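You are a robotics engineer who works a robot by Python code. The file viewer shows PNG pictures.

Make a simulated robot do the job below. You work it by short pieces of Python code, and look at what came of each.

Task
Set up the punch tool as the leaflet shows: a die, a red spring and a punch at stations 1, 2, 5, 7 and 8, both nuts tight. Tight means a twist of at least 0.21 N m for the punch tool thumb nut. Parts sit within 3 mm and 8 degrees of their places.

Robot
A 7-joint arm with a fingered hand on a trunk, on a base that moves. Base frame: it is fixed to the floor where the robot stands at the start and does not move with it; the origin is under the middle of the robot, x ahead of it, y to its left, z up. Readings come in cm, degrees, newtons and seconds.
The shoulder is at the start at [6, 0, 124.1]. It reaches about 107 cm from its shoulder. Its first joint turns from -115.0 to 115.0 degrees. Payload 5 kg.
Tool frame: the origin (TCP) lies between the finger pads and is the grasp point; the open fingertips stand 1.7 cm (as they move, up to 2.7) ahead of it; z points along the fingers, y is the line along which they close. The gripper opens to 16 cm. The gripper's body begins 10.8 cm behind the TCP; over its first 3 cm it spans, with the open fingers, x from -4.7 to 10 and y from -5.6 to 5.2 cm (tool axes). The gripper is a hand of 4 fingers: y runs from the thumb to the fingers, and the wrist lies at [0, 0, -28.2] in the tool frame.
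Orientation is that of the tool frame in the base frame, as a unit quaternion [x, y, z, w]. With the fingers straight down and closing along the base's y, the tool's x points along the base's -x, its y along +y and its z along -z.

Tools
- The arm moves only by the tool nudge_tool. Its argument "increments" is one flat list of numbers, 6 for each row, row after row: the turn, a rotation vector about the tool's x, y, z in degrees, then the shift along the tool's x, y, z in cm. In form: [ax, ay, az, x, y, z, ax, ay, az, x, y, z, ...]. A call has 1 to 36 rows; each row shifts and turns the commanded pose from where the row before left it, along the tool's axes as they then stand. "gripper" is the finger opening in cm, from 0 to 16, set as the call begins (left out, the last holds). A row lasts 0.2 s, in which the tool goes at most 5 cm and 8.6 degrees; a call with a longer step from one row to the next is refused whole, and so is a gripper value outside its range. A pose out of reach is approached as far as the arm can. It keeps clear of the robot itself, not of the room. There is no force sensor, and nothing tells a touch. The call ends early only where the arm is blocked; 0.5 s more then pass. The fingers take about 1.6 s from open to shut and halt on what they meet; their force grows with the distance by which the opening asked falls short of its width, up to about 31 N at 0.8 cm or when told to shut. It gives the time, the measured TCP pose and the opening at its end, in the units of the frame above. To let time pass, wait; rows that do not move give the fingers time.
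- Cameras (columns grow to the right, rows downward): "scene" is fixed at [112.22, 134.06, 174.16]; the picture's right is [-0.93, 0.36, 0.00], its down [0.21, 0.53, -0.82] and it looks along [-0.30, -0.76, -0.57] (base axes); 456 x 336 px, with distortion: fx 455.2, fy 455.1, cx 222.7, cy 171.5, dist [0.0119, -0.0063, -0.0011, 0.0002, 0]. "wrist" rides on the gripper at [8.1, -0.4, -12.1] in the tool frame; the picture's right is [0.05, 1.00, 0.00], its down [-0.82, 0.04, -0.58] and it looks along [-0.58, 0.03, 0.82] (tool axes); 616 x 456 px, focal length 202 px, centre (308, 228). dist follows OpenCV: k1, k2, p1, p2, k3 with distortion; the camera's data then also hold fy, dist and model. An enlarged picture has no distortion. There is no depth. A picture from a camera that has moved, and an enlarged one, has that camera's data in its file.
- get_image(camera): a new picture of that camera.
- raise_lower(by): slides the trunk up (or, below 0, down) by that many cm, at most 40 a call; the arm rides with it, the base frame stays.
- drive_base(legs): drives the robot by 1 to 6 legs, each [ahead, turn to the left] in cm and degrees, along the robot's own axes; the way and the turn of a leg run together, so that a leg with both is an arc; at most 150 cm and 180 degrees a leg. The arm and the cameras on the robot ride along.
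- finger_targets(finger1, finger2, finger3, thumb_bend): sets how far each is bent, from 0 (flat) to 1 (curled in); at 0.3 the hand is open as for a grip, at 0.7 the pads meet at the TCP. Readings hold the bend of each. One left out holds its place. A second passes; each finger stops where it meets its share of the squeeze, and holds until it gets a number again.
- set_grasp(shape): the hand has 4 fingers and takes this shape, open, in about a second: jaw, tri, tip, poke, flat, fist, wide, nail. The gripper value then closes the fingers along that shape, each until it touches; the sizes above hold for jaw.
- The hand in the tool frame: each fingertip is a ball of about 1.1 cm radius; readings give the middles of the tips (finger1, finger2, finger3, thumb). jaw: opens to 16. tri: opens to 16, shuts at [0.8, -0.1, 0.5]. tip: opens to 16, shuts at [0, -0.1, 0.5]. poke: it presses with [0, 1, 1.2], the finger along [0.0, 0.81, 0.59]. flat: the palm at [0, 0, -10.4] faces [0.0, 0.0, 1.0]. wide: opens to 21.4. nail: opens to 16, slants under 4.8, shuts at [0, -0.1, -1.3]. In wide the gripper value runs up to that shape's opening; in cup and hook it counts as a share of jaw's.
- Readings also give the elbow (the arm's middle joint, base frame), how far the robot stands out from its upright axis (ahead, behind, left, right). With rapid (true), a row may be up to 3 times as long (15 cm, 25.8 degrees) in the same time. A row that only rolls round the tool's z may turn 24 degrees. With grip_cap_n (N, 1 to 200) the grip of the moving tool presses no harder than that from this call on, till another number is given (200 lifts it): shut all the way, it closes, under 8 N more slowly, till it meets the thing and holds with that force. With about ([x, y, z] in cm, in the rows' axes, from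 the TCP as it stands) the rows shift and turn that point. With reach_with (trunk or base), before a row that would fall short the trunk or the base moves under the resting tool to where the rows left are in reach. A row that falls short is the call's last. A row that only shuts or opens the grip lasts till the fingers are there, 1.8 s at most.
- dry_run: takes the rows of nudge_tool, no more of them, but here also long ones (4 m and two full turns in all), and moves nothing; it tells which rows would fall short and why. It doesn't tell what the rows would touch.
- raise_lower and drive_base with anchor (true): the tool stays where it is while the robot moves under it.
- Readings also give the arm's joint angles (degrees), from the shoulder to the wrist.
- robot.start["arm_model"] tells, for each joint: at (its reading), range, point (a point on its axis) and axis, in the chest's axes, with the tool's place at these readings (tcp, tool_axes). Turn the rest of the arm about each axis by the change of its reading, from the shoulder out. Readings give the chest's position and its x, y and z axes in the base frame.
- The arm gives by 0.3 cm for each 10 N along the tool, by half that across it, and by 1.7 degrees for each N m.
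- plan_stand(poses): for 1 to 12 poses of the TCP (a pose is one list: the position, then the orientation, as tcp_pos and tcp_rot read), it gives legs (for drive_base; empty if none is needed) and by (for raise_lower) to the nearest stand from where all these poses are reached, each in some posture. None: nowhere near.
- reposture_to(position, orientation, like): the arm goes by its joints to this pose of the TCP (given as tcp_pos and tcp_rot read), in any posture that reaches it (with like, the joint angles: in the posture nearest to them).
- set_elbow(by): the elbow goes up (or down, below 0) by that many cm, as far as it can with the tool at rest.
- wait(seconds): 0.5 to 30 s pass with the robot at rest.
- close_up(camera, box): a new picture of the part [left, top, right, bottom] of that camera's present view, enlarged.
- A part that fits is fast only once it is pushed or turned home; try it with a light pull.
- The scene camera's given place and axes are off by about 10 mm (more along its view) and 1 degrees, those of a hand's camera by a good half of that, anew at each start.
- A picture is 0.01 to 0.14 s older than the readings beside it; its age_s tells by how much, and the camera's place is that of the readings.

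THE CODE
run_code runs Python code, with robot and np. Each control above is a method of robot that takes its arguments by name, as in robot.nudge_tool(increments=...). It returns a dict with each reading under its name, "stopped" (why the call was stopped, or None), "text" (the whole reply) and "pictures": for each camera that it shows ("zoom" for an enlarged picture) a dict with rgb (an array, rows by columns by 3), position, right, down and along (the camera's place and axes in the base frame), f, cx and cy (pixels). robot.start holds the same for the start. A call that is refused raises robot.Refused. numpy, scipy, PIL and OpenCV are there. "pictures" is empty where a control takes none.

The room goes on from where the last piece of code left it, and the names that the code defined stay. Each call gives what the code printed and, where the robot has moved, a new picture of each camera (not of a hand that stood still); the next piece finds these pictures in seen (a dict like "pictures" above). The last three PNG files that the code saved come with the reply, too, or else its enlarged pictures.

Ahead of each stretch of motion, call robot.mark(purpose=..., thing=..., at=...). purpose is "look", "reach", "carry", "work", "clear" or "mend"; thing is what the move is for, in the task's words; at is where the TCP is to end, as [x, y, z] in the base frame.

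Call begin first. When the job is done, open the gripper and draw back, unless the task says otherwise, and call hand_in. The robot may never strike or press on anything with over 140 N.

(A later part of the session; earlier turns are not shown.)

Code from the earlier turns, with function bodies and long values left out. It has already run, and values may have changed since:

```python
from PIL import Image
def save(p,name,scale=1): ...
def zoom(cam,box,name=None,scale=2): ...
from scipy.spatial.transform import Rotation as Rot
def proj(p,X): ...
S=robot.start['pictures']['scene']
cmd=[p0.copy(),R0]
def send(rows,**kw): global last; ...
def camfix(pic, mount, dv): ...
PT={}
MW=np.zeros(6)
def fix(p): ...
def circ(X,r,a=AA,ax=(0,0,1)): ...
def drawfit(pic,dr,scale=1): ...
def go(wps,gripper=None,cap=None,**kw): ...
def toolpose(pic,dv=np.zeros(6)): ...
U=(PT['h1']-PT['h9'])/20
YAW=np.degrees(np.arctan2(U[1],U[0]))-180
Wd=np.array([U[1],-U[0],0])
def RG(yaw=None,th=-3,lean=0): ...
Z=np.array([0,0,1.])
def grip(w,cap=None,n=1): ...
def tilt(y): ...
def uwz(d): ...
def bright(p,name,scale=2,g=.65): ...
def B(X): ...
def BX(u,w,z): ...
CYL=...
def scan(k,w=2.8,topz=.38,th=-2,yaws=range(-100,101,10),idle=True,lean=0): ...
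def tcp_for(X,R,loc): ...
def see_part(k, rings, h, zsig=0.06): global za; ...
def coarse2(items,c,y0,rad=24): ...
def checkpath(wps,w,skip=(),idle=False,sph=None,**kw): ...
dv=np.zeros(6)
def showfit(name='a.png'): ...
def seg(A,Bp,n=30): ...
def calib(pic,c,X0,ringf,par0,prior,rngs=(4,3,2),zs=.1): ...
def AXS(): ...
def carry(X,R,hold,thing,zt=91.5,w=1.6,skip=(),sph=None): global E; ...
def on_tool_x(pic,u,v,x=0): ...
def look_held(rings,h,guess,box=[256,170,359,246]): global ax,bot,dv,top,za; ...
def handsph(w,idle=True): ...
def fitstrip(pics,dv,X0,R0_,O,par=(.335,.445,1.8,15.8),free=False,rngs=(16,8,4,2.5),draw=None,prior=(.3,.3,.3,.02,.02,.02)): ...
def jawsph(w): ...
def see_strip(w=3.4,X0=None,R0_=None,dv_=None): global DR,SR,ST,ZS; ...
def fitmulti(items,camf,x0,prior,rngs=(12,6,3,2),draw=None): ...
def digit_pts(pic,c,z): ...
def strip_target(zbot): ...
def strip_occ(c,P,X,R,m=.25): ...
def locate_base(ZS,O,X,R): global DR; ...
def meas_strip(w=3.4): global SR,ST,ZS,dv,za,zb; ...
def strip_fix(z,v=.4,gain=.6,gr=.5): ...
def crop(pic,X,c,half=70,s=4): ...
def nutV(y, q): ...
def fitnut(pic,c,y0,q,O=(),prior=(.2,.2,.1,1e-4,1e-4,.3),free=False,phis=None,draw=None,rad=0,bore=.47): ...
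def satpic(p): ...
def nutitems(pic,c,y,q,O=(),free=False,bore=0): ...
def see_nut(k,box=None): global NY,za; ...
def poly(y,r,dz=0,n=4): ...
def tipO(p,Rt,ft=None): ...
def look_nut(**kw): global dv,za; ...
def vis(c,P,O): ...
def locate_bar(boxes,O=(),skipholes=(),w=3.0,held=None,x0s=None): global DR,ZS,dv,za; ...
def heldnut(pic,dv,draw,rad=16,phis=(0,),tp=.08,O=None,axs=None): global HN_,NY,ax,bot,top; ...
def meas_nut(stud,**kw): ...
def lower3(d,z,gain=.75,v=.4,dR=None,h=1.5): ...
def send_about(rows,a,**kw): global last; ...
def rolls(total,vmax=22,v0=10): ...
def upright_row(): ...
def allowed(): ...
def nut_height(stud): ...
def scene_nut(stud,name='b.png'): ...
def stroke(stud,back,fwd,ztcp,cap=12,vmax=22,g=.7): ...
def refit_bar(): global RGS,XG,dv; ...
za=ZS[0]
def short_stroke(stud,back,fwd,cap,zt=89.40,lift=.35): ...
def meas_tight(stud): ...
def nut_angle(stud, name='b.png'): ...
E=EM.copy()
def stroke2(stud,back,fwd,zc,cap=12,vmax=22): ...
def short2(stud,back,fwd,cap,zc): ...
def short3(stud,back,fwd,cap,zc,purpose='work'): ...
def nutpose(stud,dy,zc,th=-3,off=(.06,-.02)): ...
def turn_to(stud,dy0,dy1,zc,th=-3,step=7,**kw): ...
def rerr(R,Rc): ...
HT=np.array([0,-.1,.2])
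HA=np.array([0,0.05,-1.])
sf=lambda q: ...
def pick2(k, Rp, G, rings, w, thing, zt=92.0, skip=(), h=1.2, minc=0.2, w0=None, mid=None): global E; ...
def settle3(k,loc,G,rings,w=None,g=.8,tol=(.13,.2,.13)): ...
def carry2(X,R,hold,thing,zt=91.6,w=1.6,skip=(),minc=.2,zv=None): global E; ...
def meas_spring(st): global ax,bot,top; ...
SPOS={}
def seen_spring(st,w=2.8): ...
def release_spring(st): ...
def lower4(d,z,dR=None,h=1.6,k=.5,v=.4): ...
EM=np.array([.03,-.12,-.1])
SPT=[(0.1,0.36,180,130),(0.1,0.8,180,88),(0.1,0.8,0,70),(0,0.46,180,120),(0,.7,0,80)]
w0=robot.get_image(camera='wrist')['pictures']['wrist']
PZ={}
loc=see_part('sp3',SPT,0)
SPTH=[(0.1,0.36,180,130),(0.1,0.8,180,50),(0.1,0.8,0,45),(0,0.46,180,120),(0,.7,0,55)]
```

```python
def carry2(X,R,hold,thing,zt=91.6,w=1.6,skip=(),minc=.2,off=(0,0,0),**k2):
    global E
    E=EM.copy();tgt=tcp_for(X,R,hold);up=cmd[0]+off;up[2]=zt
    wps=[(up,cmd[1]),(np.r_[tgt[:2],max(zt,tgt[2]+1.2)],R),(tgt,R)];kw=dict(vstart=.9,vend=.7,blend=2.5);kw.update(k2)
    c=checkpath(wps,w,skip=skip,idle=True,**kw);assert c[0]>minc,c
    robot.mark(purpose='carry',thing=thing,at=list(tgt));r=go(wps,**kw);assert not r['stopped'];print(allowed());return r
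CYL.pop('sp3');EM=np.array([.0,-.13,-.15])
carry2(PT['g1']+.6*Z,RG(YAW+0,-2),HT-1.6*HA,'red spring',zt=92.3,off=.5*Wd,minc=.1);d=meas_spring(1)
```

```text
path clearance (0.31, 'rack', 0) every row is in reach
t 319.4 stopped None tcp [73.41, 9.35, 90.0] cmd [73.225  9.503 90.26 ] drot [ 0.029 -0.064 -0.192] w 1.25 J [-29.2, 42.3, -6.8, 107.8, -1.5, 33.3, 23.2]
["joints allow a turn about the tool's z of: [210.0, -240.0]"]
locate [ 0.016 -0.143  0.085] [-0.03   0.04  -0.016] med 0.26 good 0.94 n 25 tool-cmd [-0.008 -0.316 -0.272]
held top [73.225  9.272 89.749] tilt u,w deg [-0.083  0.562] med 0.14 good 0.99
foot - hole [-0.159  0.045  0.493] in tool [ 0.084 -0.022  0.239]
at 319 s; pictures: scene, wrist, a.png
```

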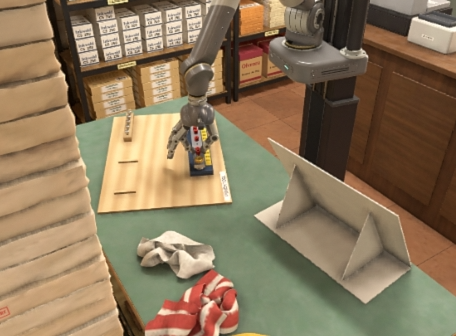

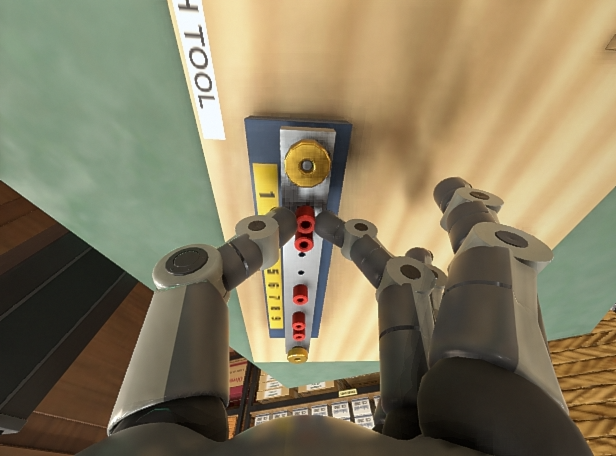

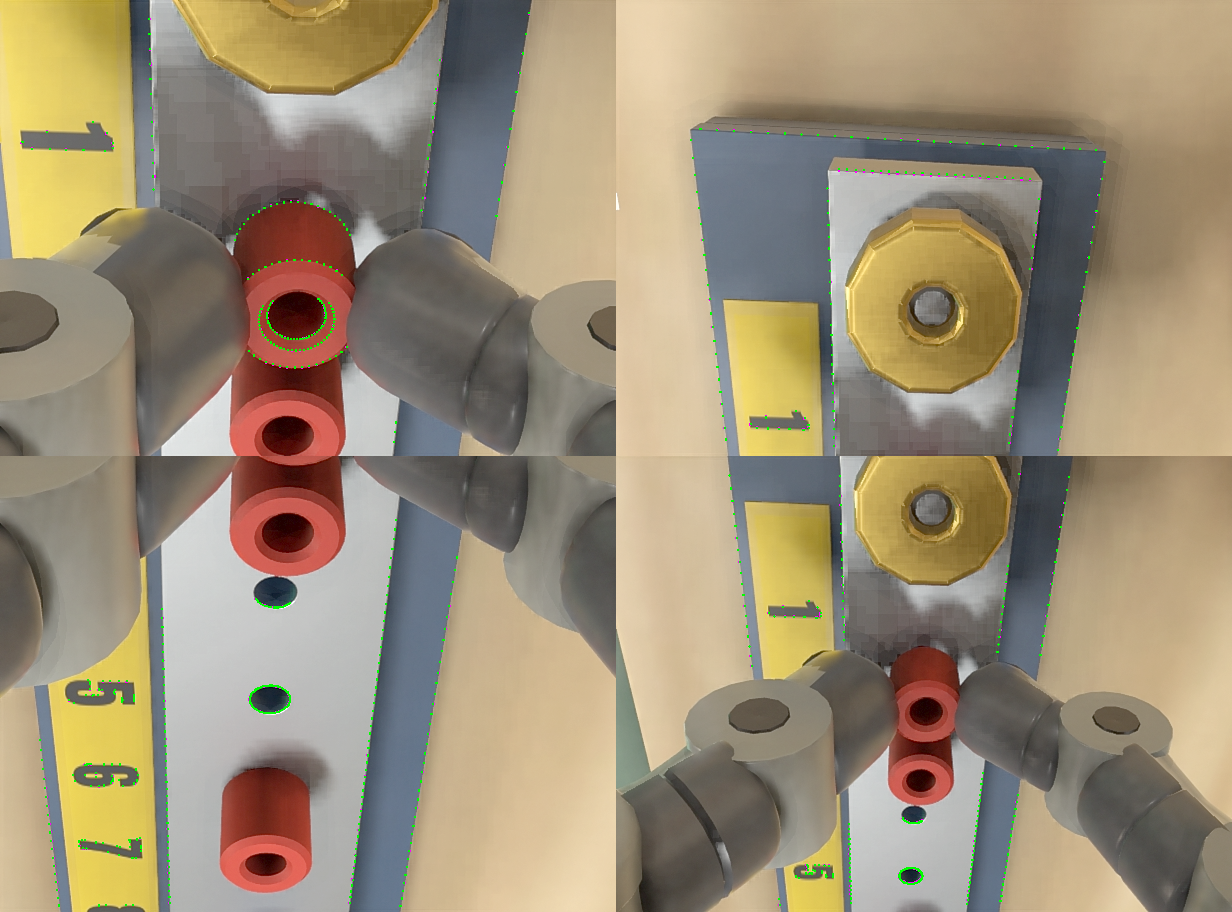

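```python
lower4(d,.0,k=.6);d=meas_spring(1)
if np.hypot(*d[:2])<.075 and d[2]<.09: release_spring(1)
```

```text
t 320.1 stopped None tcp [73.39, 9.51, 89.44] cmd [73.218  9.557 89.695] drot [ 0.029 -0.064 -0.192] w 1.22 J [-29.2, 43.0, -6.6, 107.4, -1.3, 32.9, 23.3]
locate [ 0.088 -0.193  0.13 ] [-0.152 -0.014  0.002] med 0.25 good 0.92 n 23 tool-cmd [ 0.062 -0.193 -0.262]
held top [73.28   9.447 89.227] tilt u,w deg [0.078 0.25 ] med 0.14 good 0.92
foot - hole [ 0.02   0.061 -0.029] in tool [ 0.08  -0.029  0.204]
t 321.6 stopped None tcp [73.41, 9.5, 89.44] cmd [73.218  9.557 89.695] drot [ 0.03  -0.063 -0.283] w 2.86 J [-29.2, 43.0, -6.6, 107.5, -1.3, 32.8, 23.3]
[[2.93, 12.2, -1.41], [-0.05, 2.47, 0.65], [-3.01, 12.41, -1.35], [-0.02, -2.75, 0.37]] [0.03, 0.63, 0.03, 0.63]
locate [ 0.086 -0.229  0.141] [-0.144 -0.007  0.027] med 0.25 good 0.93 n 23 tool-cmd [ 0.092 -0.185 -0.24 ]
held top [73.305  9.453 89.225] tilt u,w deg [ 0.023 -0.104] med 0.11 good 0.91
spring 1 - hole [ 0.035  0.09  -0.031]
at 322 s; pictures: scene, wrist, a.png
```

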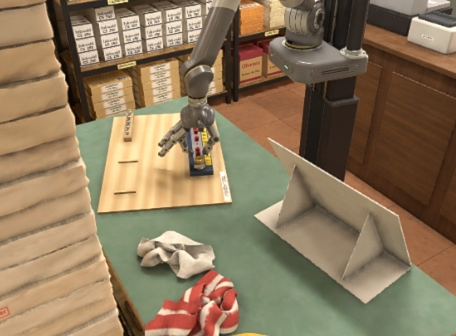

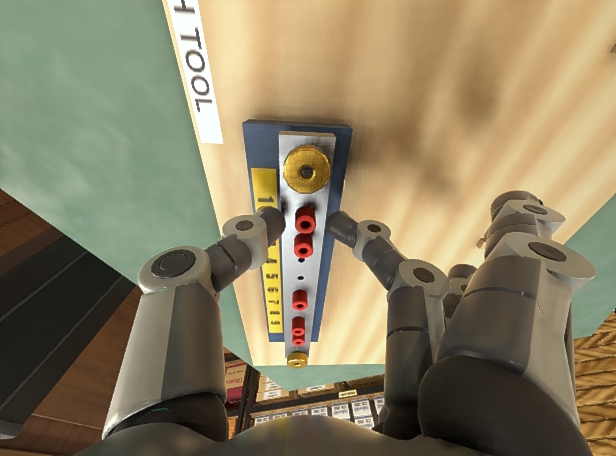

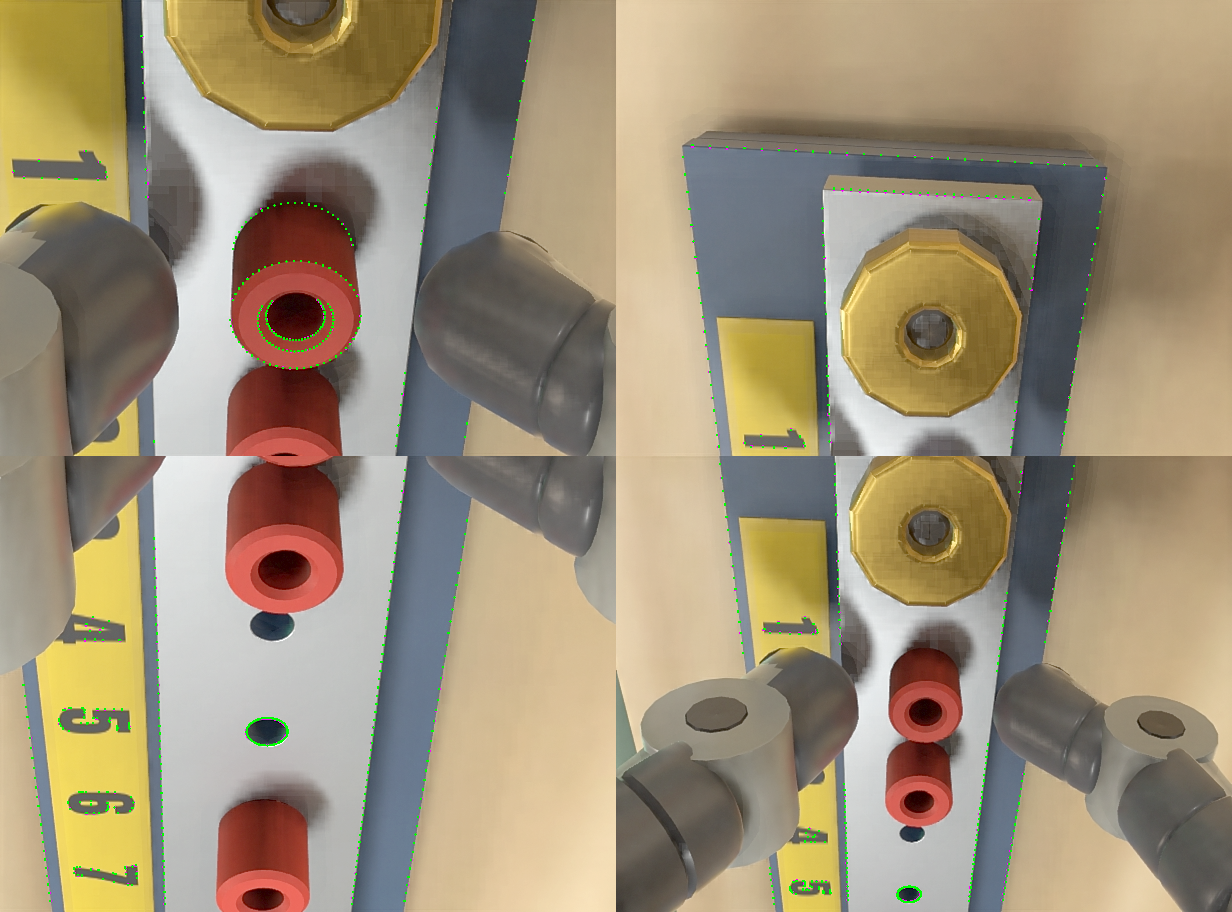

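```python
pf=lambda q:[(0,q[0],0,178),(q[1],q[2],180,85),(q[1],q[2],0,80),(q[3],q[2],0,75)]
out=[];ims=[]
for k in ['p5','p4','p2','p1']:
    pic=PZ[k];c=fix(pic);d=c['position']-PT[k];a0=np.arctan2(d[1],d[0]);q0=[.62,.16,.8,1.2]
    items=[(pic,(lambda y,c,dz=dz,rad=rad,m=m,hw=hw:circ(y[:3]-Z*dz,rad,a0+np.radians(m+np.linspace(-hw,hw,int(hw/3))))),0) for dz,rad,m,hw in pf(q0)]
    X0=coarse2(items,c,np.r_[PT[k],0,0],40)[:3];X0[2]+=0
    y=calib(pic,c,X0,pf,q0,[.06,.06,.04,.2],rngs=(10,6,4,3,2),zs=.1);print(k,B(y[:3]),B(PT[k]));ims.append(np.array(Image.open('a.png').convert('RGB').resize((616,456))))
save({'rgb':np.vstack([np.hstack(ims[:2]),np.hstack(ims[2:])])},'a.png')
u,v=proj(fix(S),PT['p5']-1.5*Z);zb=zoom('scene',[u-12,v-12,u+12,v+6]);bright(zb,'b.png',1.8,.8)
```

```text
[ 92.43  -18.638  86.772   0.648   0.144   0.811   1.165] 0.2371251073848279 0.9057971014492754
p5 [-12.109  25.826  86.772] [-12.006  25.799  86.766]
[ 91.377 -22.602  86.763   0.672   0.103   0.78    1.278] 0.5775014725787585 0.6521739130434783
p4 [-16.21   25.834  86.763] [-16.035  25.807  86.765]
[ 89.27  -30.449  86.761   0.686   0.126   0.809   1.148] 0.3147005868831507 0.8768115942028986
p2 [-24.335  25.827  86.761] [-24.008  25.811  86.766]
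[ 88.212 -34.313  86.8     0.688   0.113   0.806   1.131] 0.3710439817750468 0.7681159420289855
p1 [-28.341  25.804  86.8  ] [-27.945  25.803  86.766]
at 322 s; pictures: a.png, b.png
```

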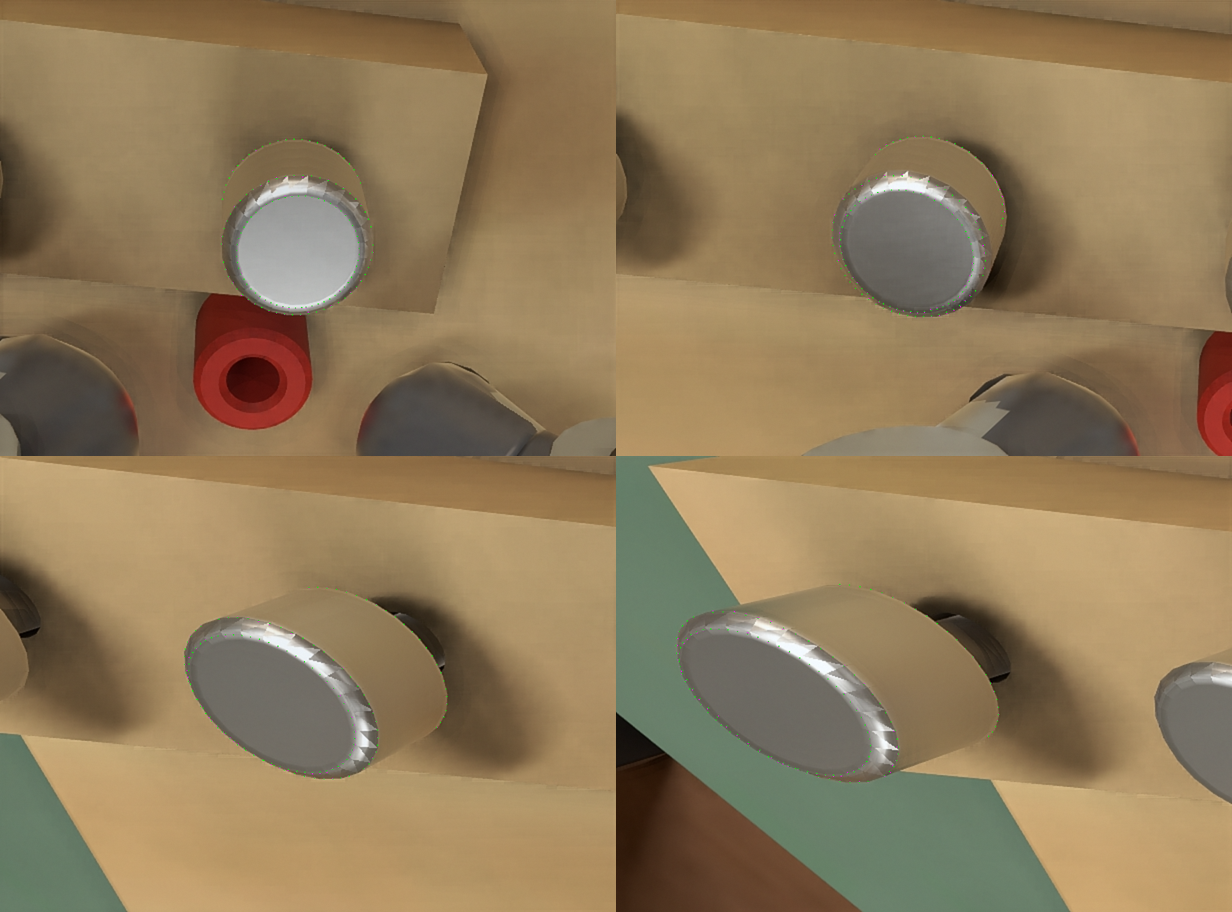

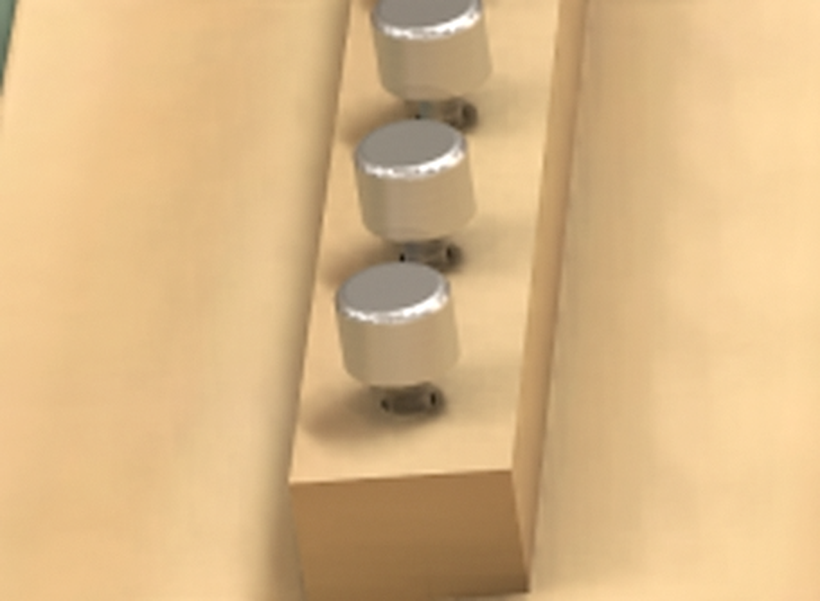

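```python
for i,k in enumerate(['p5','p4','p3','p2','p1']): PT[k]=BX(-12.15-4*i,25.86,86.92);CYL[k][0]=PT[k].copy()
PUN=[(0,.645,0,178),(.14,.8,180,85),(.14,.8,0,80),(1.15,.8,0,75)]
GP=np.array([0,-.08,.12]);EM=np.array([.03,-.1,-.1])
scan('p1',2.9,.12,-2,range(-30,31,10))
loc=pick2('p1',RG(YAW+0,-2),GP,PUN,2.9,'punch',zt=92.8,h=1.3)
```

```text
p1 -30:0.5rack -20:0.6rack -10:0.6rack 0:0.6rack 10:0.6rack 20:0.6rack 30:0.5rack
path clearance (0.72, 'on1', 0) every row is in reach
t 325.0 stopped None tcp [88.22, -33.93, 87.93] cmd [ 88.358 -34.062  88.443] drot [ 0.12   0.005 -0.191] w 2.87 J [16.6, 60.8, -4.3, 71.3, -8.7, 53.9, -23.3]
["joints allow a turn about the tool's z of: [240.0, -170.0]"]
p1 seen-known [ 0.174  0.054 -0.188] in tool [ 0.157 -0.035  1.254] med 0.24 good 0.80 tool-cmd [ 0.011 -0.077 -0.455]
at 325 s; pictures: scene, wrist, a.png
```

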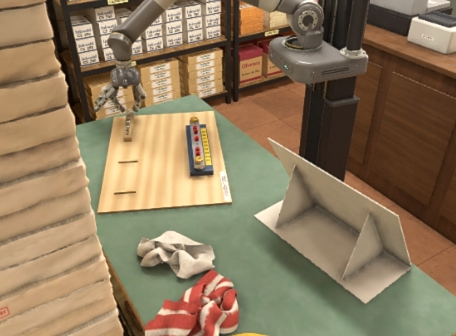

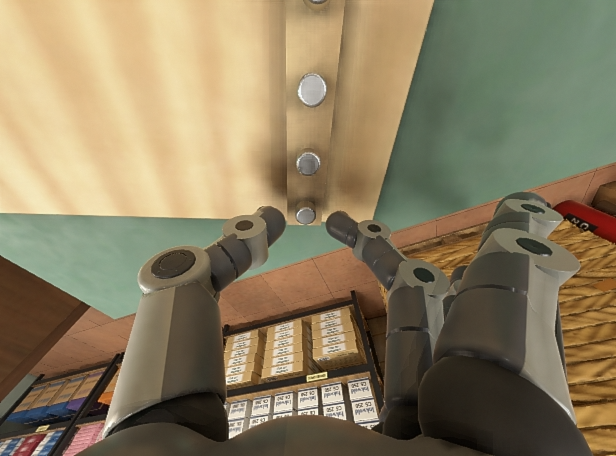

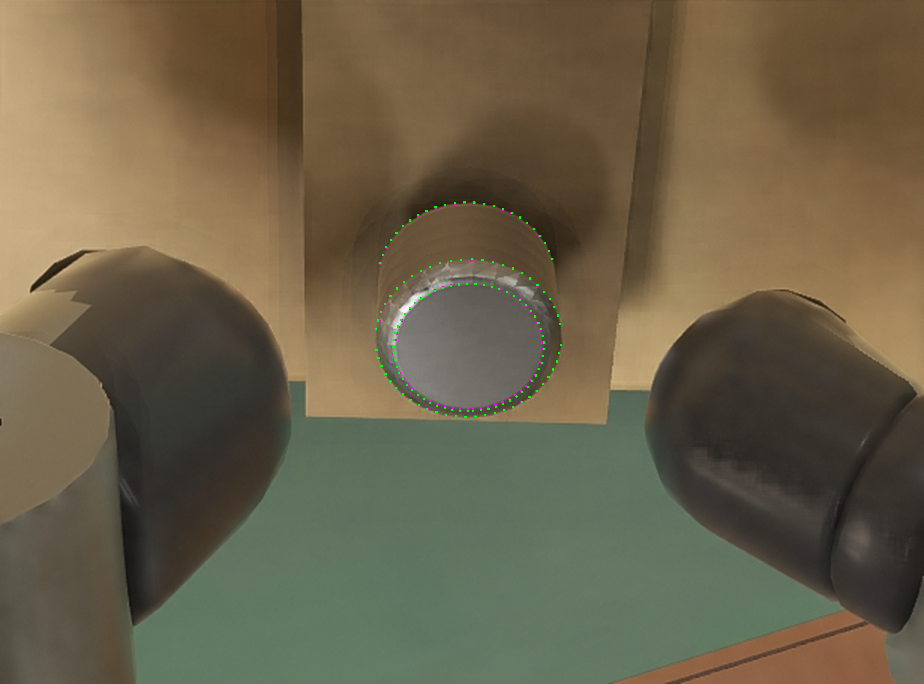

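```python
for i,k in enumerate(['p5','p4','p3','p2','p1']): PT[k]=BX(-12.03-4*i,25.85,86.77);CYL[k][0]=PT[k].copy()
PUN=[(.14,.805,180,88),(.14,.805,0,80),(1.15,.805,0,75),(0,.645,0,178)]
loc=see_part('p1',PUN,0)
loc=settle3('p1',loc,GP+[0,0,.04],PUN,g=.6)
```

```text
p1 seen-known [ 0.002  0.067 -0.122] in tool [ 0.105 -0.035  1.338] med 0.22 good 0.82 tool-cmd [ 0.011 -0.077 -0.455]
t 325.8 stopped None tcp [88.43, -34.13, 87.02] cmd [ 88.44  -34.019  87.266] drot [-0.041  0.026 -0.19 ] w 2.87 J [16.7, 61.9, -4.2, 71.0, -8.4, 53.0, -23.0]
p1 seen-known [-0.142  0.137 -0.039] in tool [ 0.038 -0.049  0.291] med 0.34 good 0.81 tool-cmd [ 0.02  -0.224 -0.242]
at 326 s; pictures: scene, wrist, a.png
```

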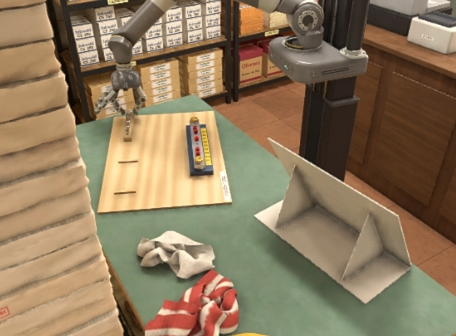

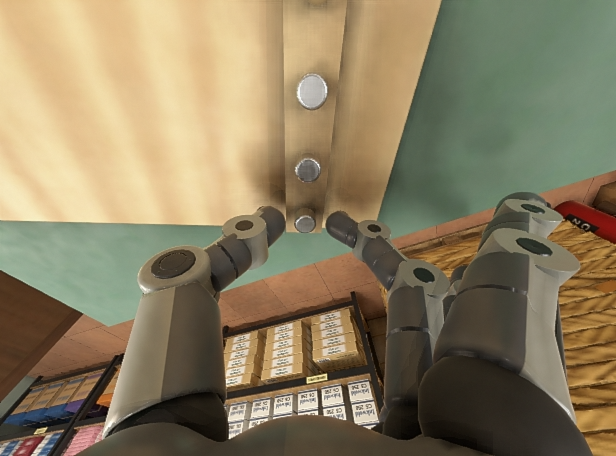

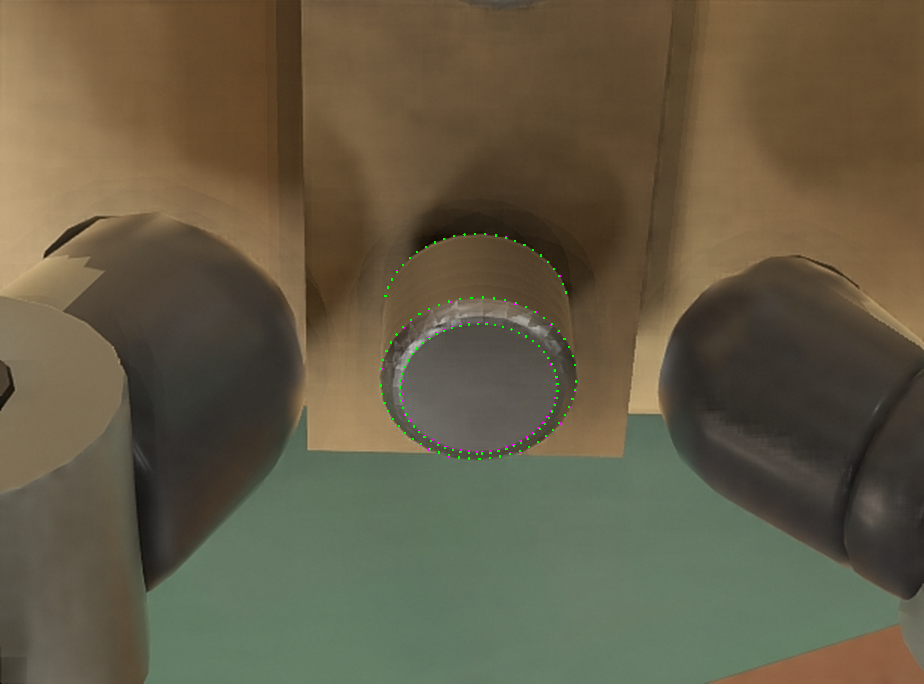

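```python
send([[0,0,0,0,0,.13]]);loc=see_part('p1',PUN,0)
PUNH=[(.14,.805,180,50),(.14,.805,0,45),(1.15,.805,0,65),(0,.645,0,60),(0,.645,180,55)]
if abs(loc[0])<.13: grip(0,8);g=look_held(PUNH,3.8,loc)
```

```text
t 326.3 stopped None tcp [88.43, -33.95, 86.86] cmd [ 88.445 -34.02   87.136] drot [ 0.029 -0.064 -0.192] w 2.87 J [16.7, 62.0, -4.2, 70.9, -8.4, 52.9, -22.9]
p1 seen-known [-0.055 -0.013 -0.049] in tool [ 0.045 -0.063  0.216] med 0.28 good 0.76 tool-cmd [-0.092 -0.111 -0.197]
t 327.8 stopped None tcp [88.43, -33.95, 86.85] cmd [ 88.445 -34.02   87.136] drot [ 0.03  -0.063 -0.283] w 1.27 J [16.7, 62.0, -4.2, 71.0, -8.4, 52.9, -22.9]
[[3.04, 11.21, -0.48], [-0.01, 1.58, 0.58], [-2.96, 11.31, -0.53], [-0.01, -1.89, 0.35]] [0.12, 0.68, 0.12, 0.67]
held top [ 88.327 -34.153  86.704] tilt u,w deg [-0.06   1.155] med 0.31 good 0.76
in tool [-0.027 -0.027  0.225]
at 328 s; pictures: scene, wrist, a.png
```

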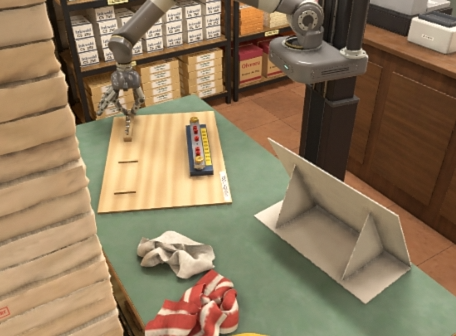

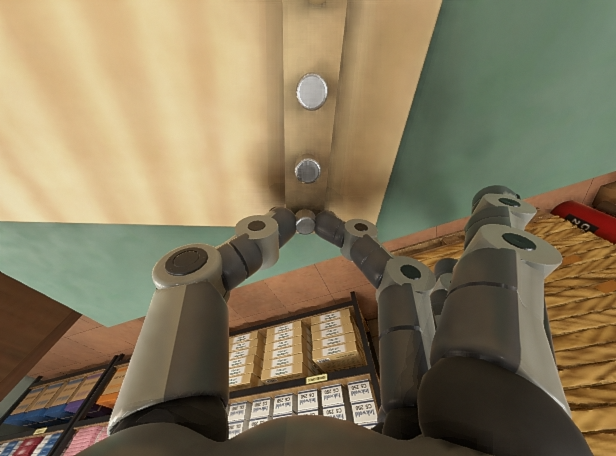

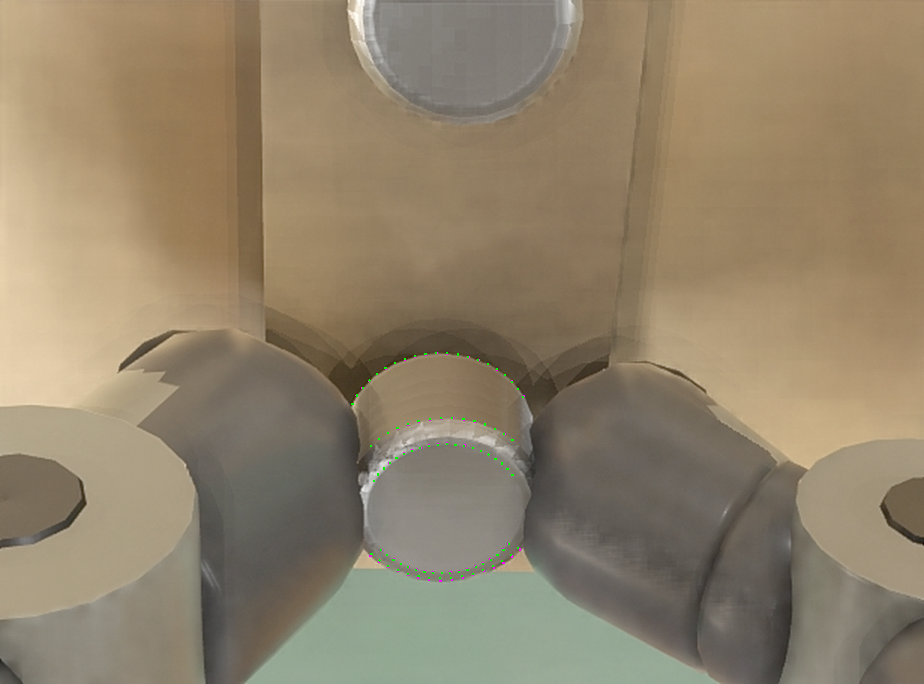

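```python
def carry_p(st,L,gap,R,zt=95.3):
    global E
    E=EM.copy();tgt=tcp_for(SPOS[st]+gap*Z,R,HT-L*HA);p0=cmd[0].copy()
    out=p0+2.6*Z;up=p0.copy();up[2]=zt
    wps=[(up,cmd[1]),(np.r_[tgt[:2],max(zt,tgt[2]+1.2)],R),(tgt,R)];kw=dict(vstart=.5,vend=.7,blend=2.5)
    sph=handsph(1.6,True)+[(HT-s*HA,.35) for s in np.linspace(2,L-.3,4)]
    c=checkpath(wps,1.6,skip=('rack',),sph=sph,**kw);assert c[0]>.2,c
    robot.mark(purpose='carry',thing='punch',at=list(tgt-(gap+2.6)*Z));r=go(wps,**kw);assert not r['stopped'];print(allowed());return r
CYL.pop('p1');EM=np.array([.0,-.13,-.18]);HA=Rot.from_euler('x',2,degrees=True).apply([0,0,-1])
carry_p(8,4.0,.7,RG(YAW,-2))
PB=([256,162,359,238],[225,85,385,204],[215,130,395,263],[225,0,385,119])
SK=[1,2,5,7,8]
locate_bar(PB,held=(HT,HA,4,.8),w=1.4,skipholes=SK);showfit();bright(za,'c.png',1.6,.9)
u,v=proj(fix(S),SPOS[8]+2.3*Z);zb=zoom('scene',[u-14,v-10.5,u+14,v+10.5]);bright(zb,'b.png',1.6,.8)
```

```text
path clearance (0.61, 'on8', 13) every row is in reach
t 331.1 stopped None tcp [68.8, -7.42, 94.11] cmd [68.734 -7.365 94.324] drot [ 0.099 -0.155 -0.193] w 1.27 J [-9.9, 29.9, -5.2, 123.7, -2.6, 28.6, 7.4]
["joints allow a turn about the tool's z of: [250.0, -230.0]"]
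locate [ 0.077 -0.027  0.038] [-0.018  0.102 -0.092] med 0.23 good 0.97 n 24 tool-cmd [ 0.062 -0.188 -0.181]
at 331 s; pictures: scene, wrist, a.png, c.png, b.png
```

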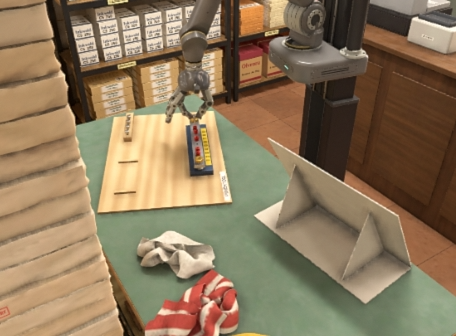

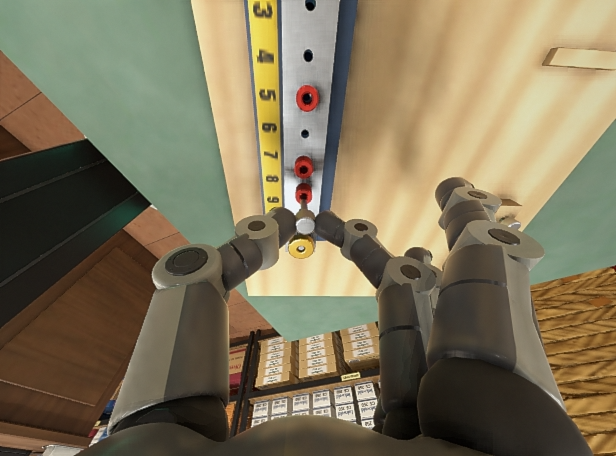

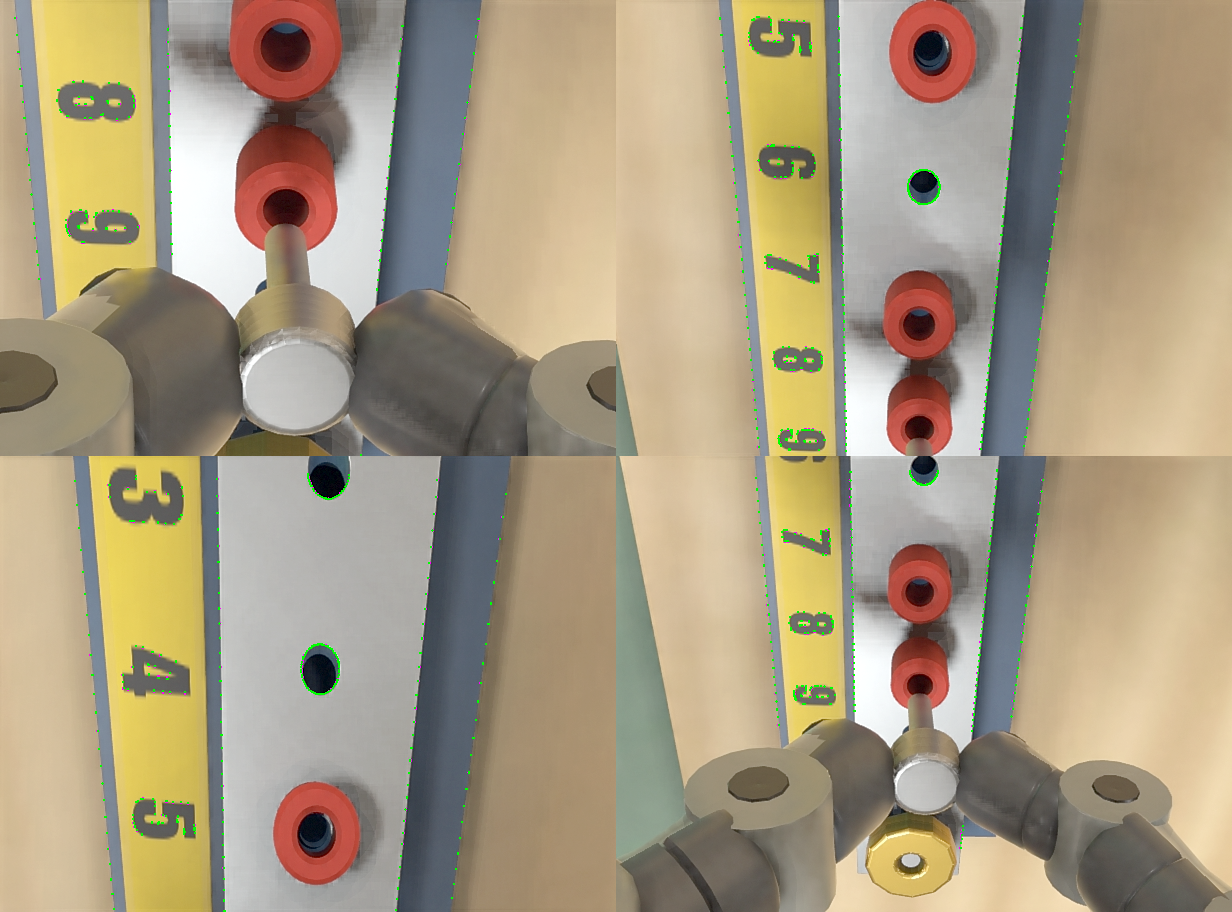

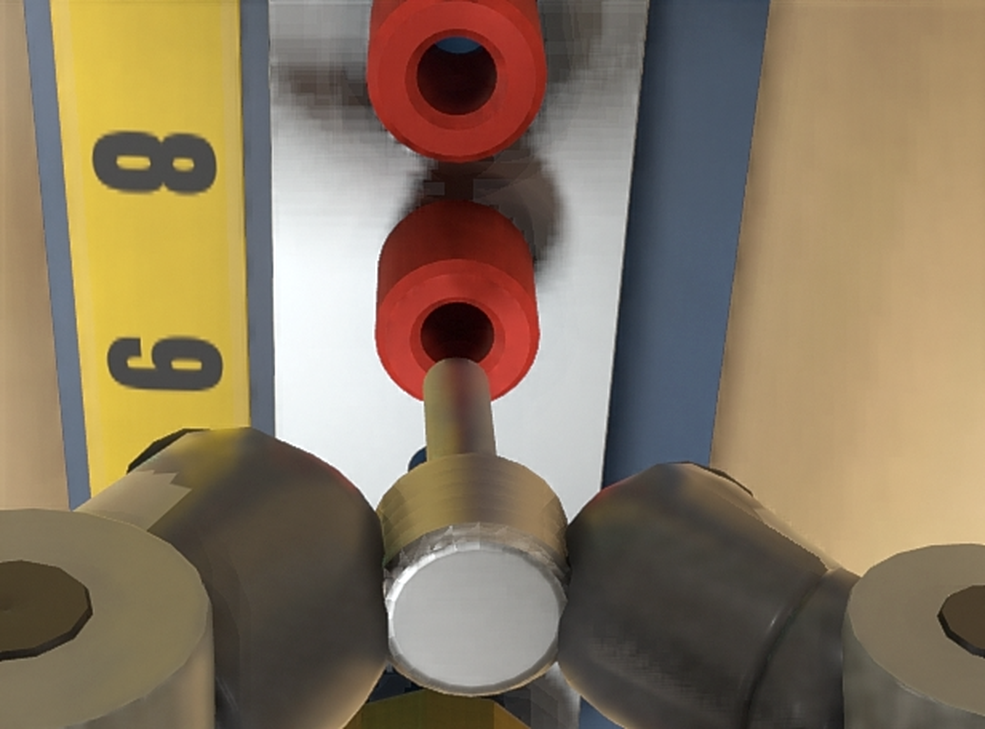

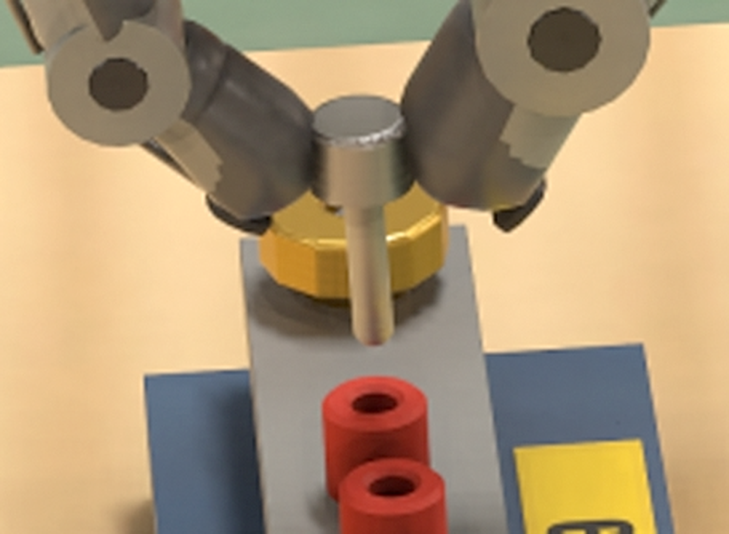

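```python
u,v=proj(fix(S),SPOS[8]+2.3*Z);zs=zoom('scene',[u-10,v-7.5,u+10,v+7.5]);bright(zs,'b.png',2,.8)
w0=robot.get_image(camera='wrist')['pictures']['wrist'];zt_=zoom('wrist',[284,183,324,213]);bright(zt_,'c.png',1.5,.8)
```

```text
at 331 s; pictures: b.png, c.png
```

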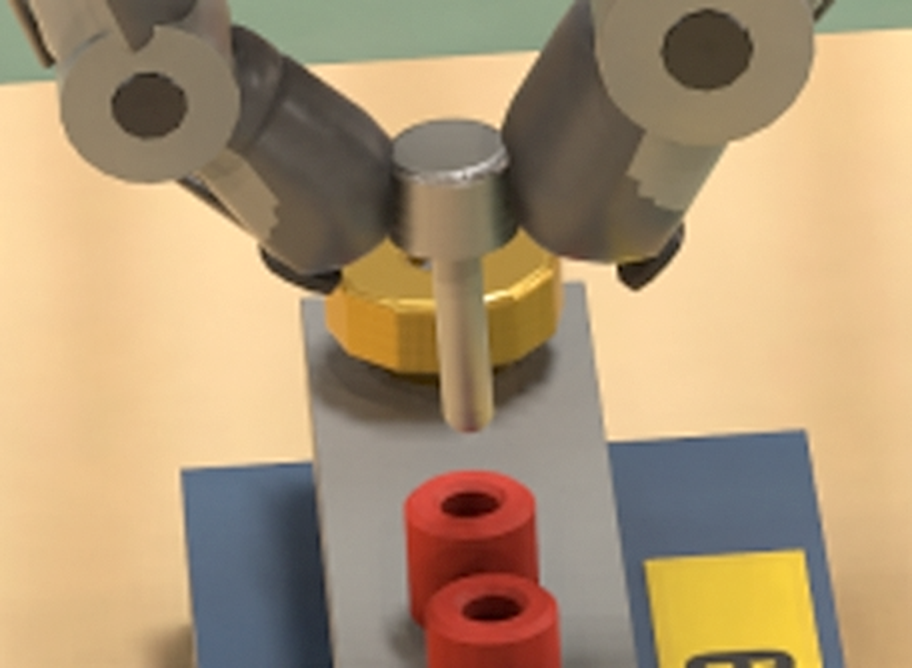

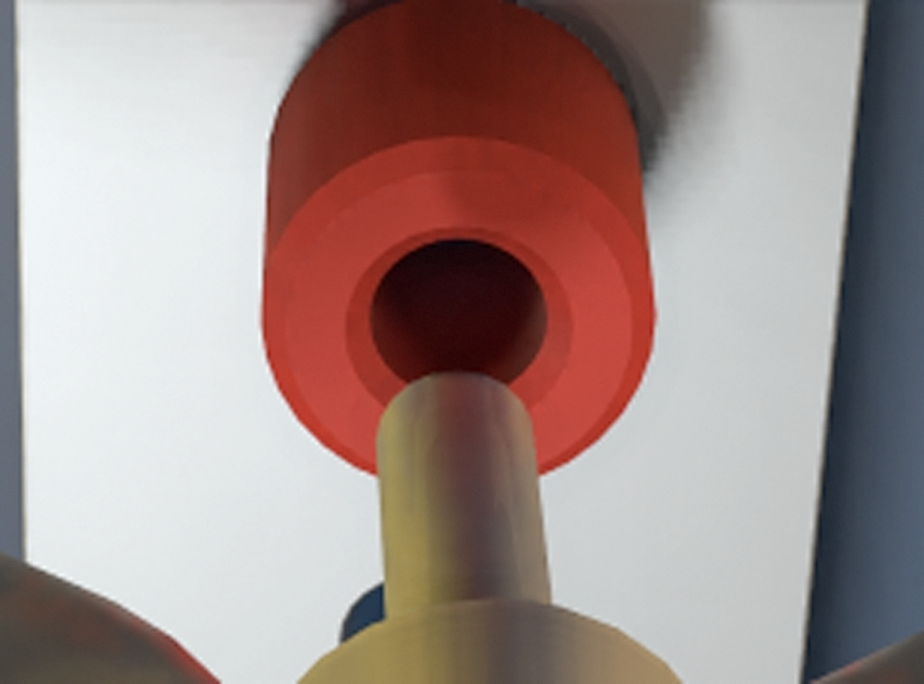

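```python
def rings_at(pic,c,X,rings):
    d=c['position']-X;a0=np.arctan2(d[1],d[0])
    return [(pic,(lambda y,c,dz=dz,rad=rad,m=m,hw=hw:circ(y[:3]-tilt(y)*dz,rad,a0+np.radians(m+np.linspace(-hw,hw,max(8,int(hw/3)))),tilt(y))),0) for dz,rad,m,hw in rings],a0
def shank(y,c,s,d0,d1,r,n=24):
    a=tilt(y);v=c['position']-y[:3];e=np.cross(a,v);e/=np.linalg.norm(e)
    return seg(y[:3]-a*d0+s*r*e,y[:3]-a*d1+s*r*e,n)
def scene_cam(zs,sts):
    # scene camera shifted so that the springs sit where the wrist camera saw them
    c=fix(zs);its=[]
    for st in sts:
        X=SPOS[st].copy();X[2]=89.256;d=c['position']-X;a0=np.arctan2(d[1],d[0])
        for dz,rad,m,hw in [(0.1,0.36,180,70),(0,.46,0,50),(0.1,0.8,180,85),(0.1,0.8,0,60)]:
            its.append((zs,(lambda x,c,P=circ(X-Z*dz,rad,a0+np.radians(m+np.linspace(-hw,hw,16))):P),0))
    def cf(p,x): q=dict(c);q['position']=c['position']+x[0]*c['right']+x[1]*c['down'];return q
    dr={};x,e,q=fitmulti(its,cf,np.zeros(2),np.array([.3,.3]),rngs=(8,5,3),draw=dr);print('scene shift',x,e,q);return cf(zs,x),dr
cw=camfix(za,MW,dv);p,Rt=toolpose(za,dv);cs,drs=scene_cam(zs,[8,7])
y0=np.r_[p+Rt.apply(HT),0,0,3.65,.3,1.15]
iw,aw=rings_at(za,cw,y0[:3],[(.14,.805,180,50),(.14,.805,0,45),(0,.645,0,60),(0,.645,180,55)])
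iw+=[(za,lambda y,c:circ(y[:3]-tilt(y)*y[7],.805,aw+np.radians(np.linspace(-65,65,22)),tilt(y)),0),(za,lambda y,c:circ(y[:3]-tilt(y)*y[5],y[6],aw+np.radians(np.linspace(-70,70,22)),tilt(y)),0)]
iw+=[(za,(lambda y,c,s=s:shank(y,c,s,2.5,3.55,y[6])),0) for s in(-1,1)]
i2,a2=rings_at(zs,cs,y0[:3],[(.14,.805,180,60),(0,.645,0,60)])
i2+=[(zs,lambda y,c:circ(y[:3]-tilt(y)*y[7],.805,a2+np.radians(np.linspace(-65,65,16)),tilt(y)),0),(zs,lambda y,c:circ(y[:3]-tilt(y)*y[5],y[6],a2+np.radians(np.linspace(-60,60,12)),tilt(y)),0)]
i2+=[(zs,(lambda y,c,s=s:shank(y,c,s,1.8,3.55,y[6])),0) for s in(-1,1)]
for its,nm in((iw,'wrist'),(iw+i2,'both')):
    dr={};y,e,q=fitmulti(its,lambda p_,x:cw if p_ is za else cs,y0,np.array([.2,.2,.2,.1,.1,.3,.05,.1]),rngs=(10,6,4,3,2),draw=dr)
    print(nm,'top-spring',uwz(y[:3]-SPOS[8]),'tilt',np.degrees([tilt(y)@U,tilt(y)@Wd]),y[5:],'tip',uwz(y[:3]-tilt(y)*y[5]-SPOS[8]),e,q,'in tool',Rt.inv().apply(y[:3]-p))
bright(drawfit(za,dr[id(za)]),'a.png',2,.9);bright(drawfit(zs,dr[id(zs)]+drs[id(zs)]),'b.png',2,.8)
```

```text
scene shift [-0.022 -0.004] 0.25083357614605567 0.96875
wrist top-spring [-0.044  0.091  4.698] tilt [1.536 1.439] [3.936 0.306 1.206] tip [-0.15  -0.008  0.764] 0.18959350248433587 0.8322981366459627 in tool [-0.032 -0.011  0.227]
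both top-spring [0.098 0.077 4.907] tilt [0.443 1.531] [3.744 0.299 1.132] tip [ 0.069 -0.023  1.164] 0.4668673557825264 0.8014440433212996 in tool [ 0.111 -0.017  0.017]
at 331 s; pictures: a.png, b.png
```

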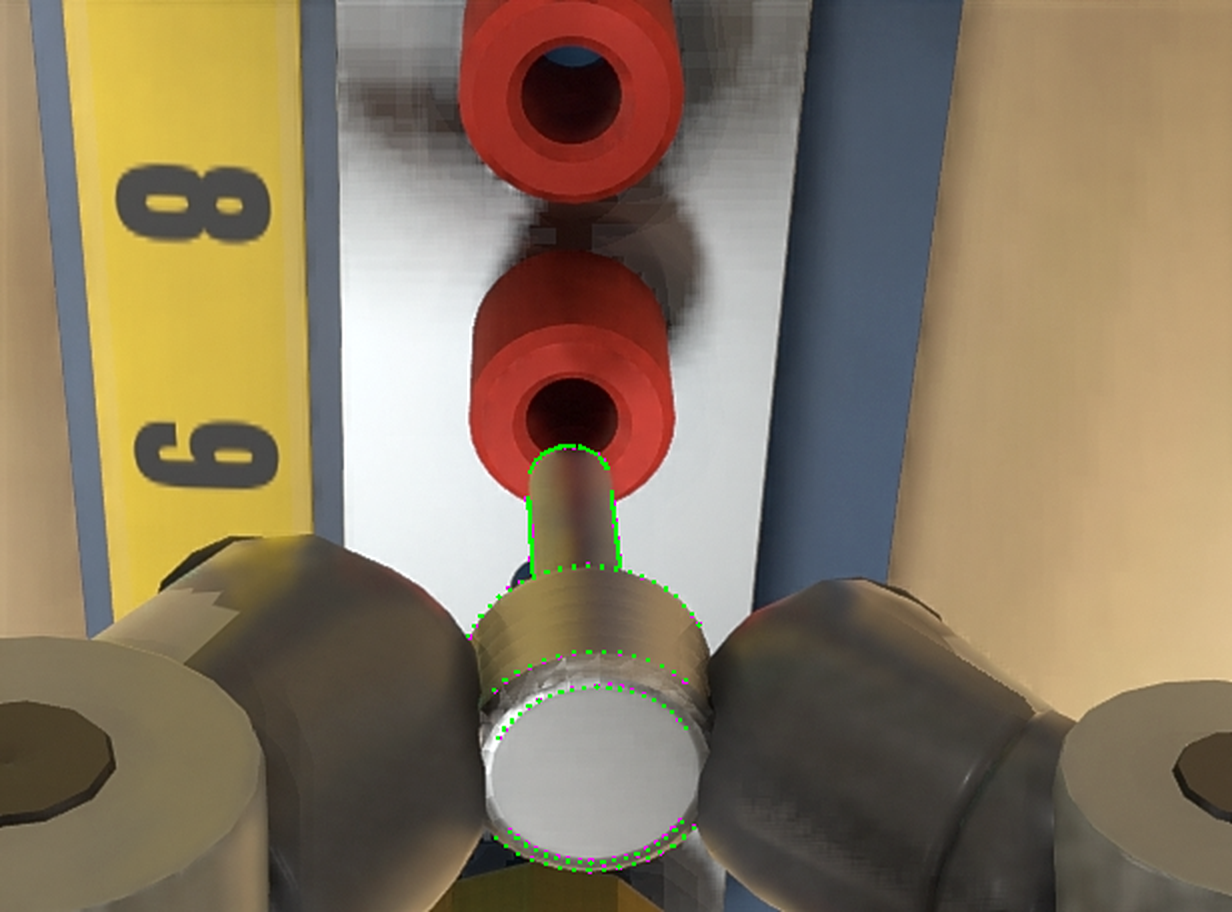

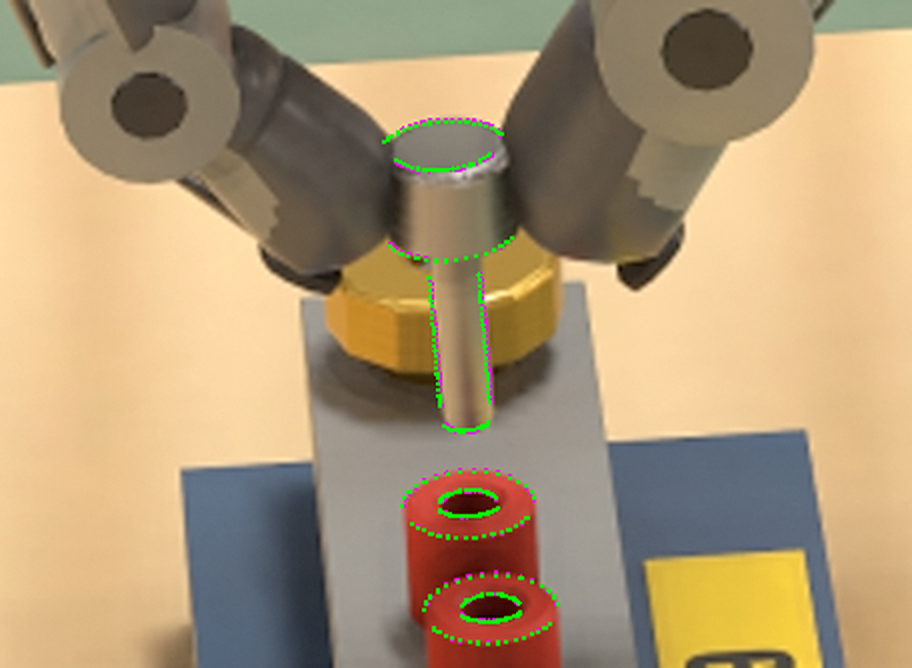

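```python
def punch_items(pic,c,y0,Q,wrist,zcut=None,free=False):
    # Q: L ring depth, shank r, head depth, head r, top r, fillet depth
    d=c['position']-y0[:3];a0=np.arctan2(d[1],d[0]);G=(lambda y:y[5:]) if free else (lambda y:Q)
    def ring(fd,fr,m,hw,n): return (pic,lambda y,c:circ(y[:3]-tilt(y)*fd(G(y)),fr(G(y)),a0+np.radians(m+np.linspace(-hw,hw,n)),tilt(y)),0)
    it=[ring(lambda q:q[5],lambda q:q[3],180,50,18),ring(lambda q:q[2],lambda q:q[3],0,62,22)]
    if wrist: it+=[ring(lambda q:q[5],lambda q:q[3],0,45,14),ring(lambda q:0,lambda q:q[4],0,60,16),ring(lambda q:0,lambda q:q[4],180,55,16)]
    vis_=Q[0] if zcut is None else min(Q[0],y0[2]-zcut)
    if vis_>=Q[0]: it.append(ring(lambda q:q[0],lambda q:q[1],0,65,18))
    d0=2.5 if wrist else 1.75
    if vis_-.15-d0>.15: it+=[(pic,(lambda y,c,s=s:shank(y,c,s,d0,vis_-.15,G(y)[1],max(5,int((vis_-d0)*16)))),0) for s in(-1,1)]
    return it
PQ=np.array([3.744,.3,1.135,.795,.635,.14]);y0=np.r_[y[:5],PQ]
its=punch_items(za,cw,y0,PQ,True,free=True)+punch_items(zs,cs,y0,PQ,False,free=True)
dr={};y,e,q=fitmulti(its,lambda p_,x:cw if p_ is za else cs,y0,np.array([.3,.3,.3,.1,.1,.1,.03,.06,.04,.04,.04]),rngs=(5,4,3,2),draw=dr)
print('top-spring',uwz(y[:3]-SPOS[8]),'tilt',np.degrees([tilt(y)@U,tilt(y)@Wd]),y[5:],'tip',uwz(y[:3]-tilt(y)*3.8-SPOS[8]),e,q,'in tool',Rt.inv().apply(y[:3]-p))
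PQ=y[5:].copy();yb=y[:5].copy()
y2,e,q=fitmulti(punch_items(za,cw,yb,PQ,True),lambda p_,x:cw,yb,np.array([.3,.3,.3,.1,.1]),rngs=(4,3,2));print('wrist only',uwz(y2[:3]-SPOS[8]),np.degrees([tilt(y2)@U,tilt(y2)@Wd]),e,q)
bright(drawfit(za,dr[id(za)]),'a.png',2,.9);bright(drawfit(zs,dr[id(zs)]+drs[id(zs)]),'b.png',2,.8)
```

```text
top-spring [0.143 0.072 4.941] tilt [0.98  1.486] [3.763 0.298 1.131 0.792 0.624 0.103] tip [ 0.078 -0.026  1.143] 0.3507769657584585 0.9083969465648855 in tool [ 0.156 -0.02  -0.017]
wrist only [0.145 0.075 4.943] [1.022 1.465] 0.14138411038092685 0.9652777777777778
at 331 s; pictures: a.png, b.png
```

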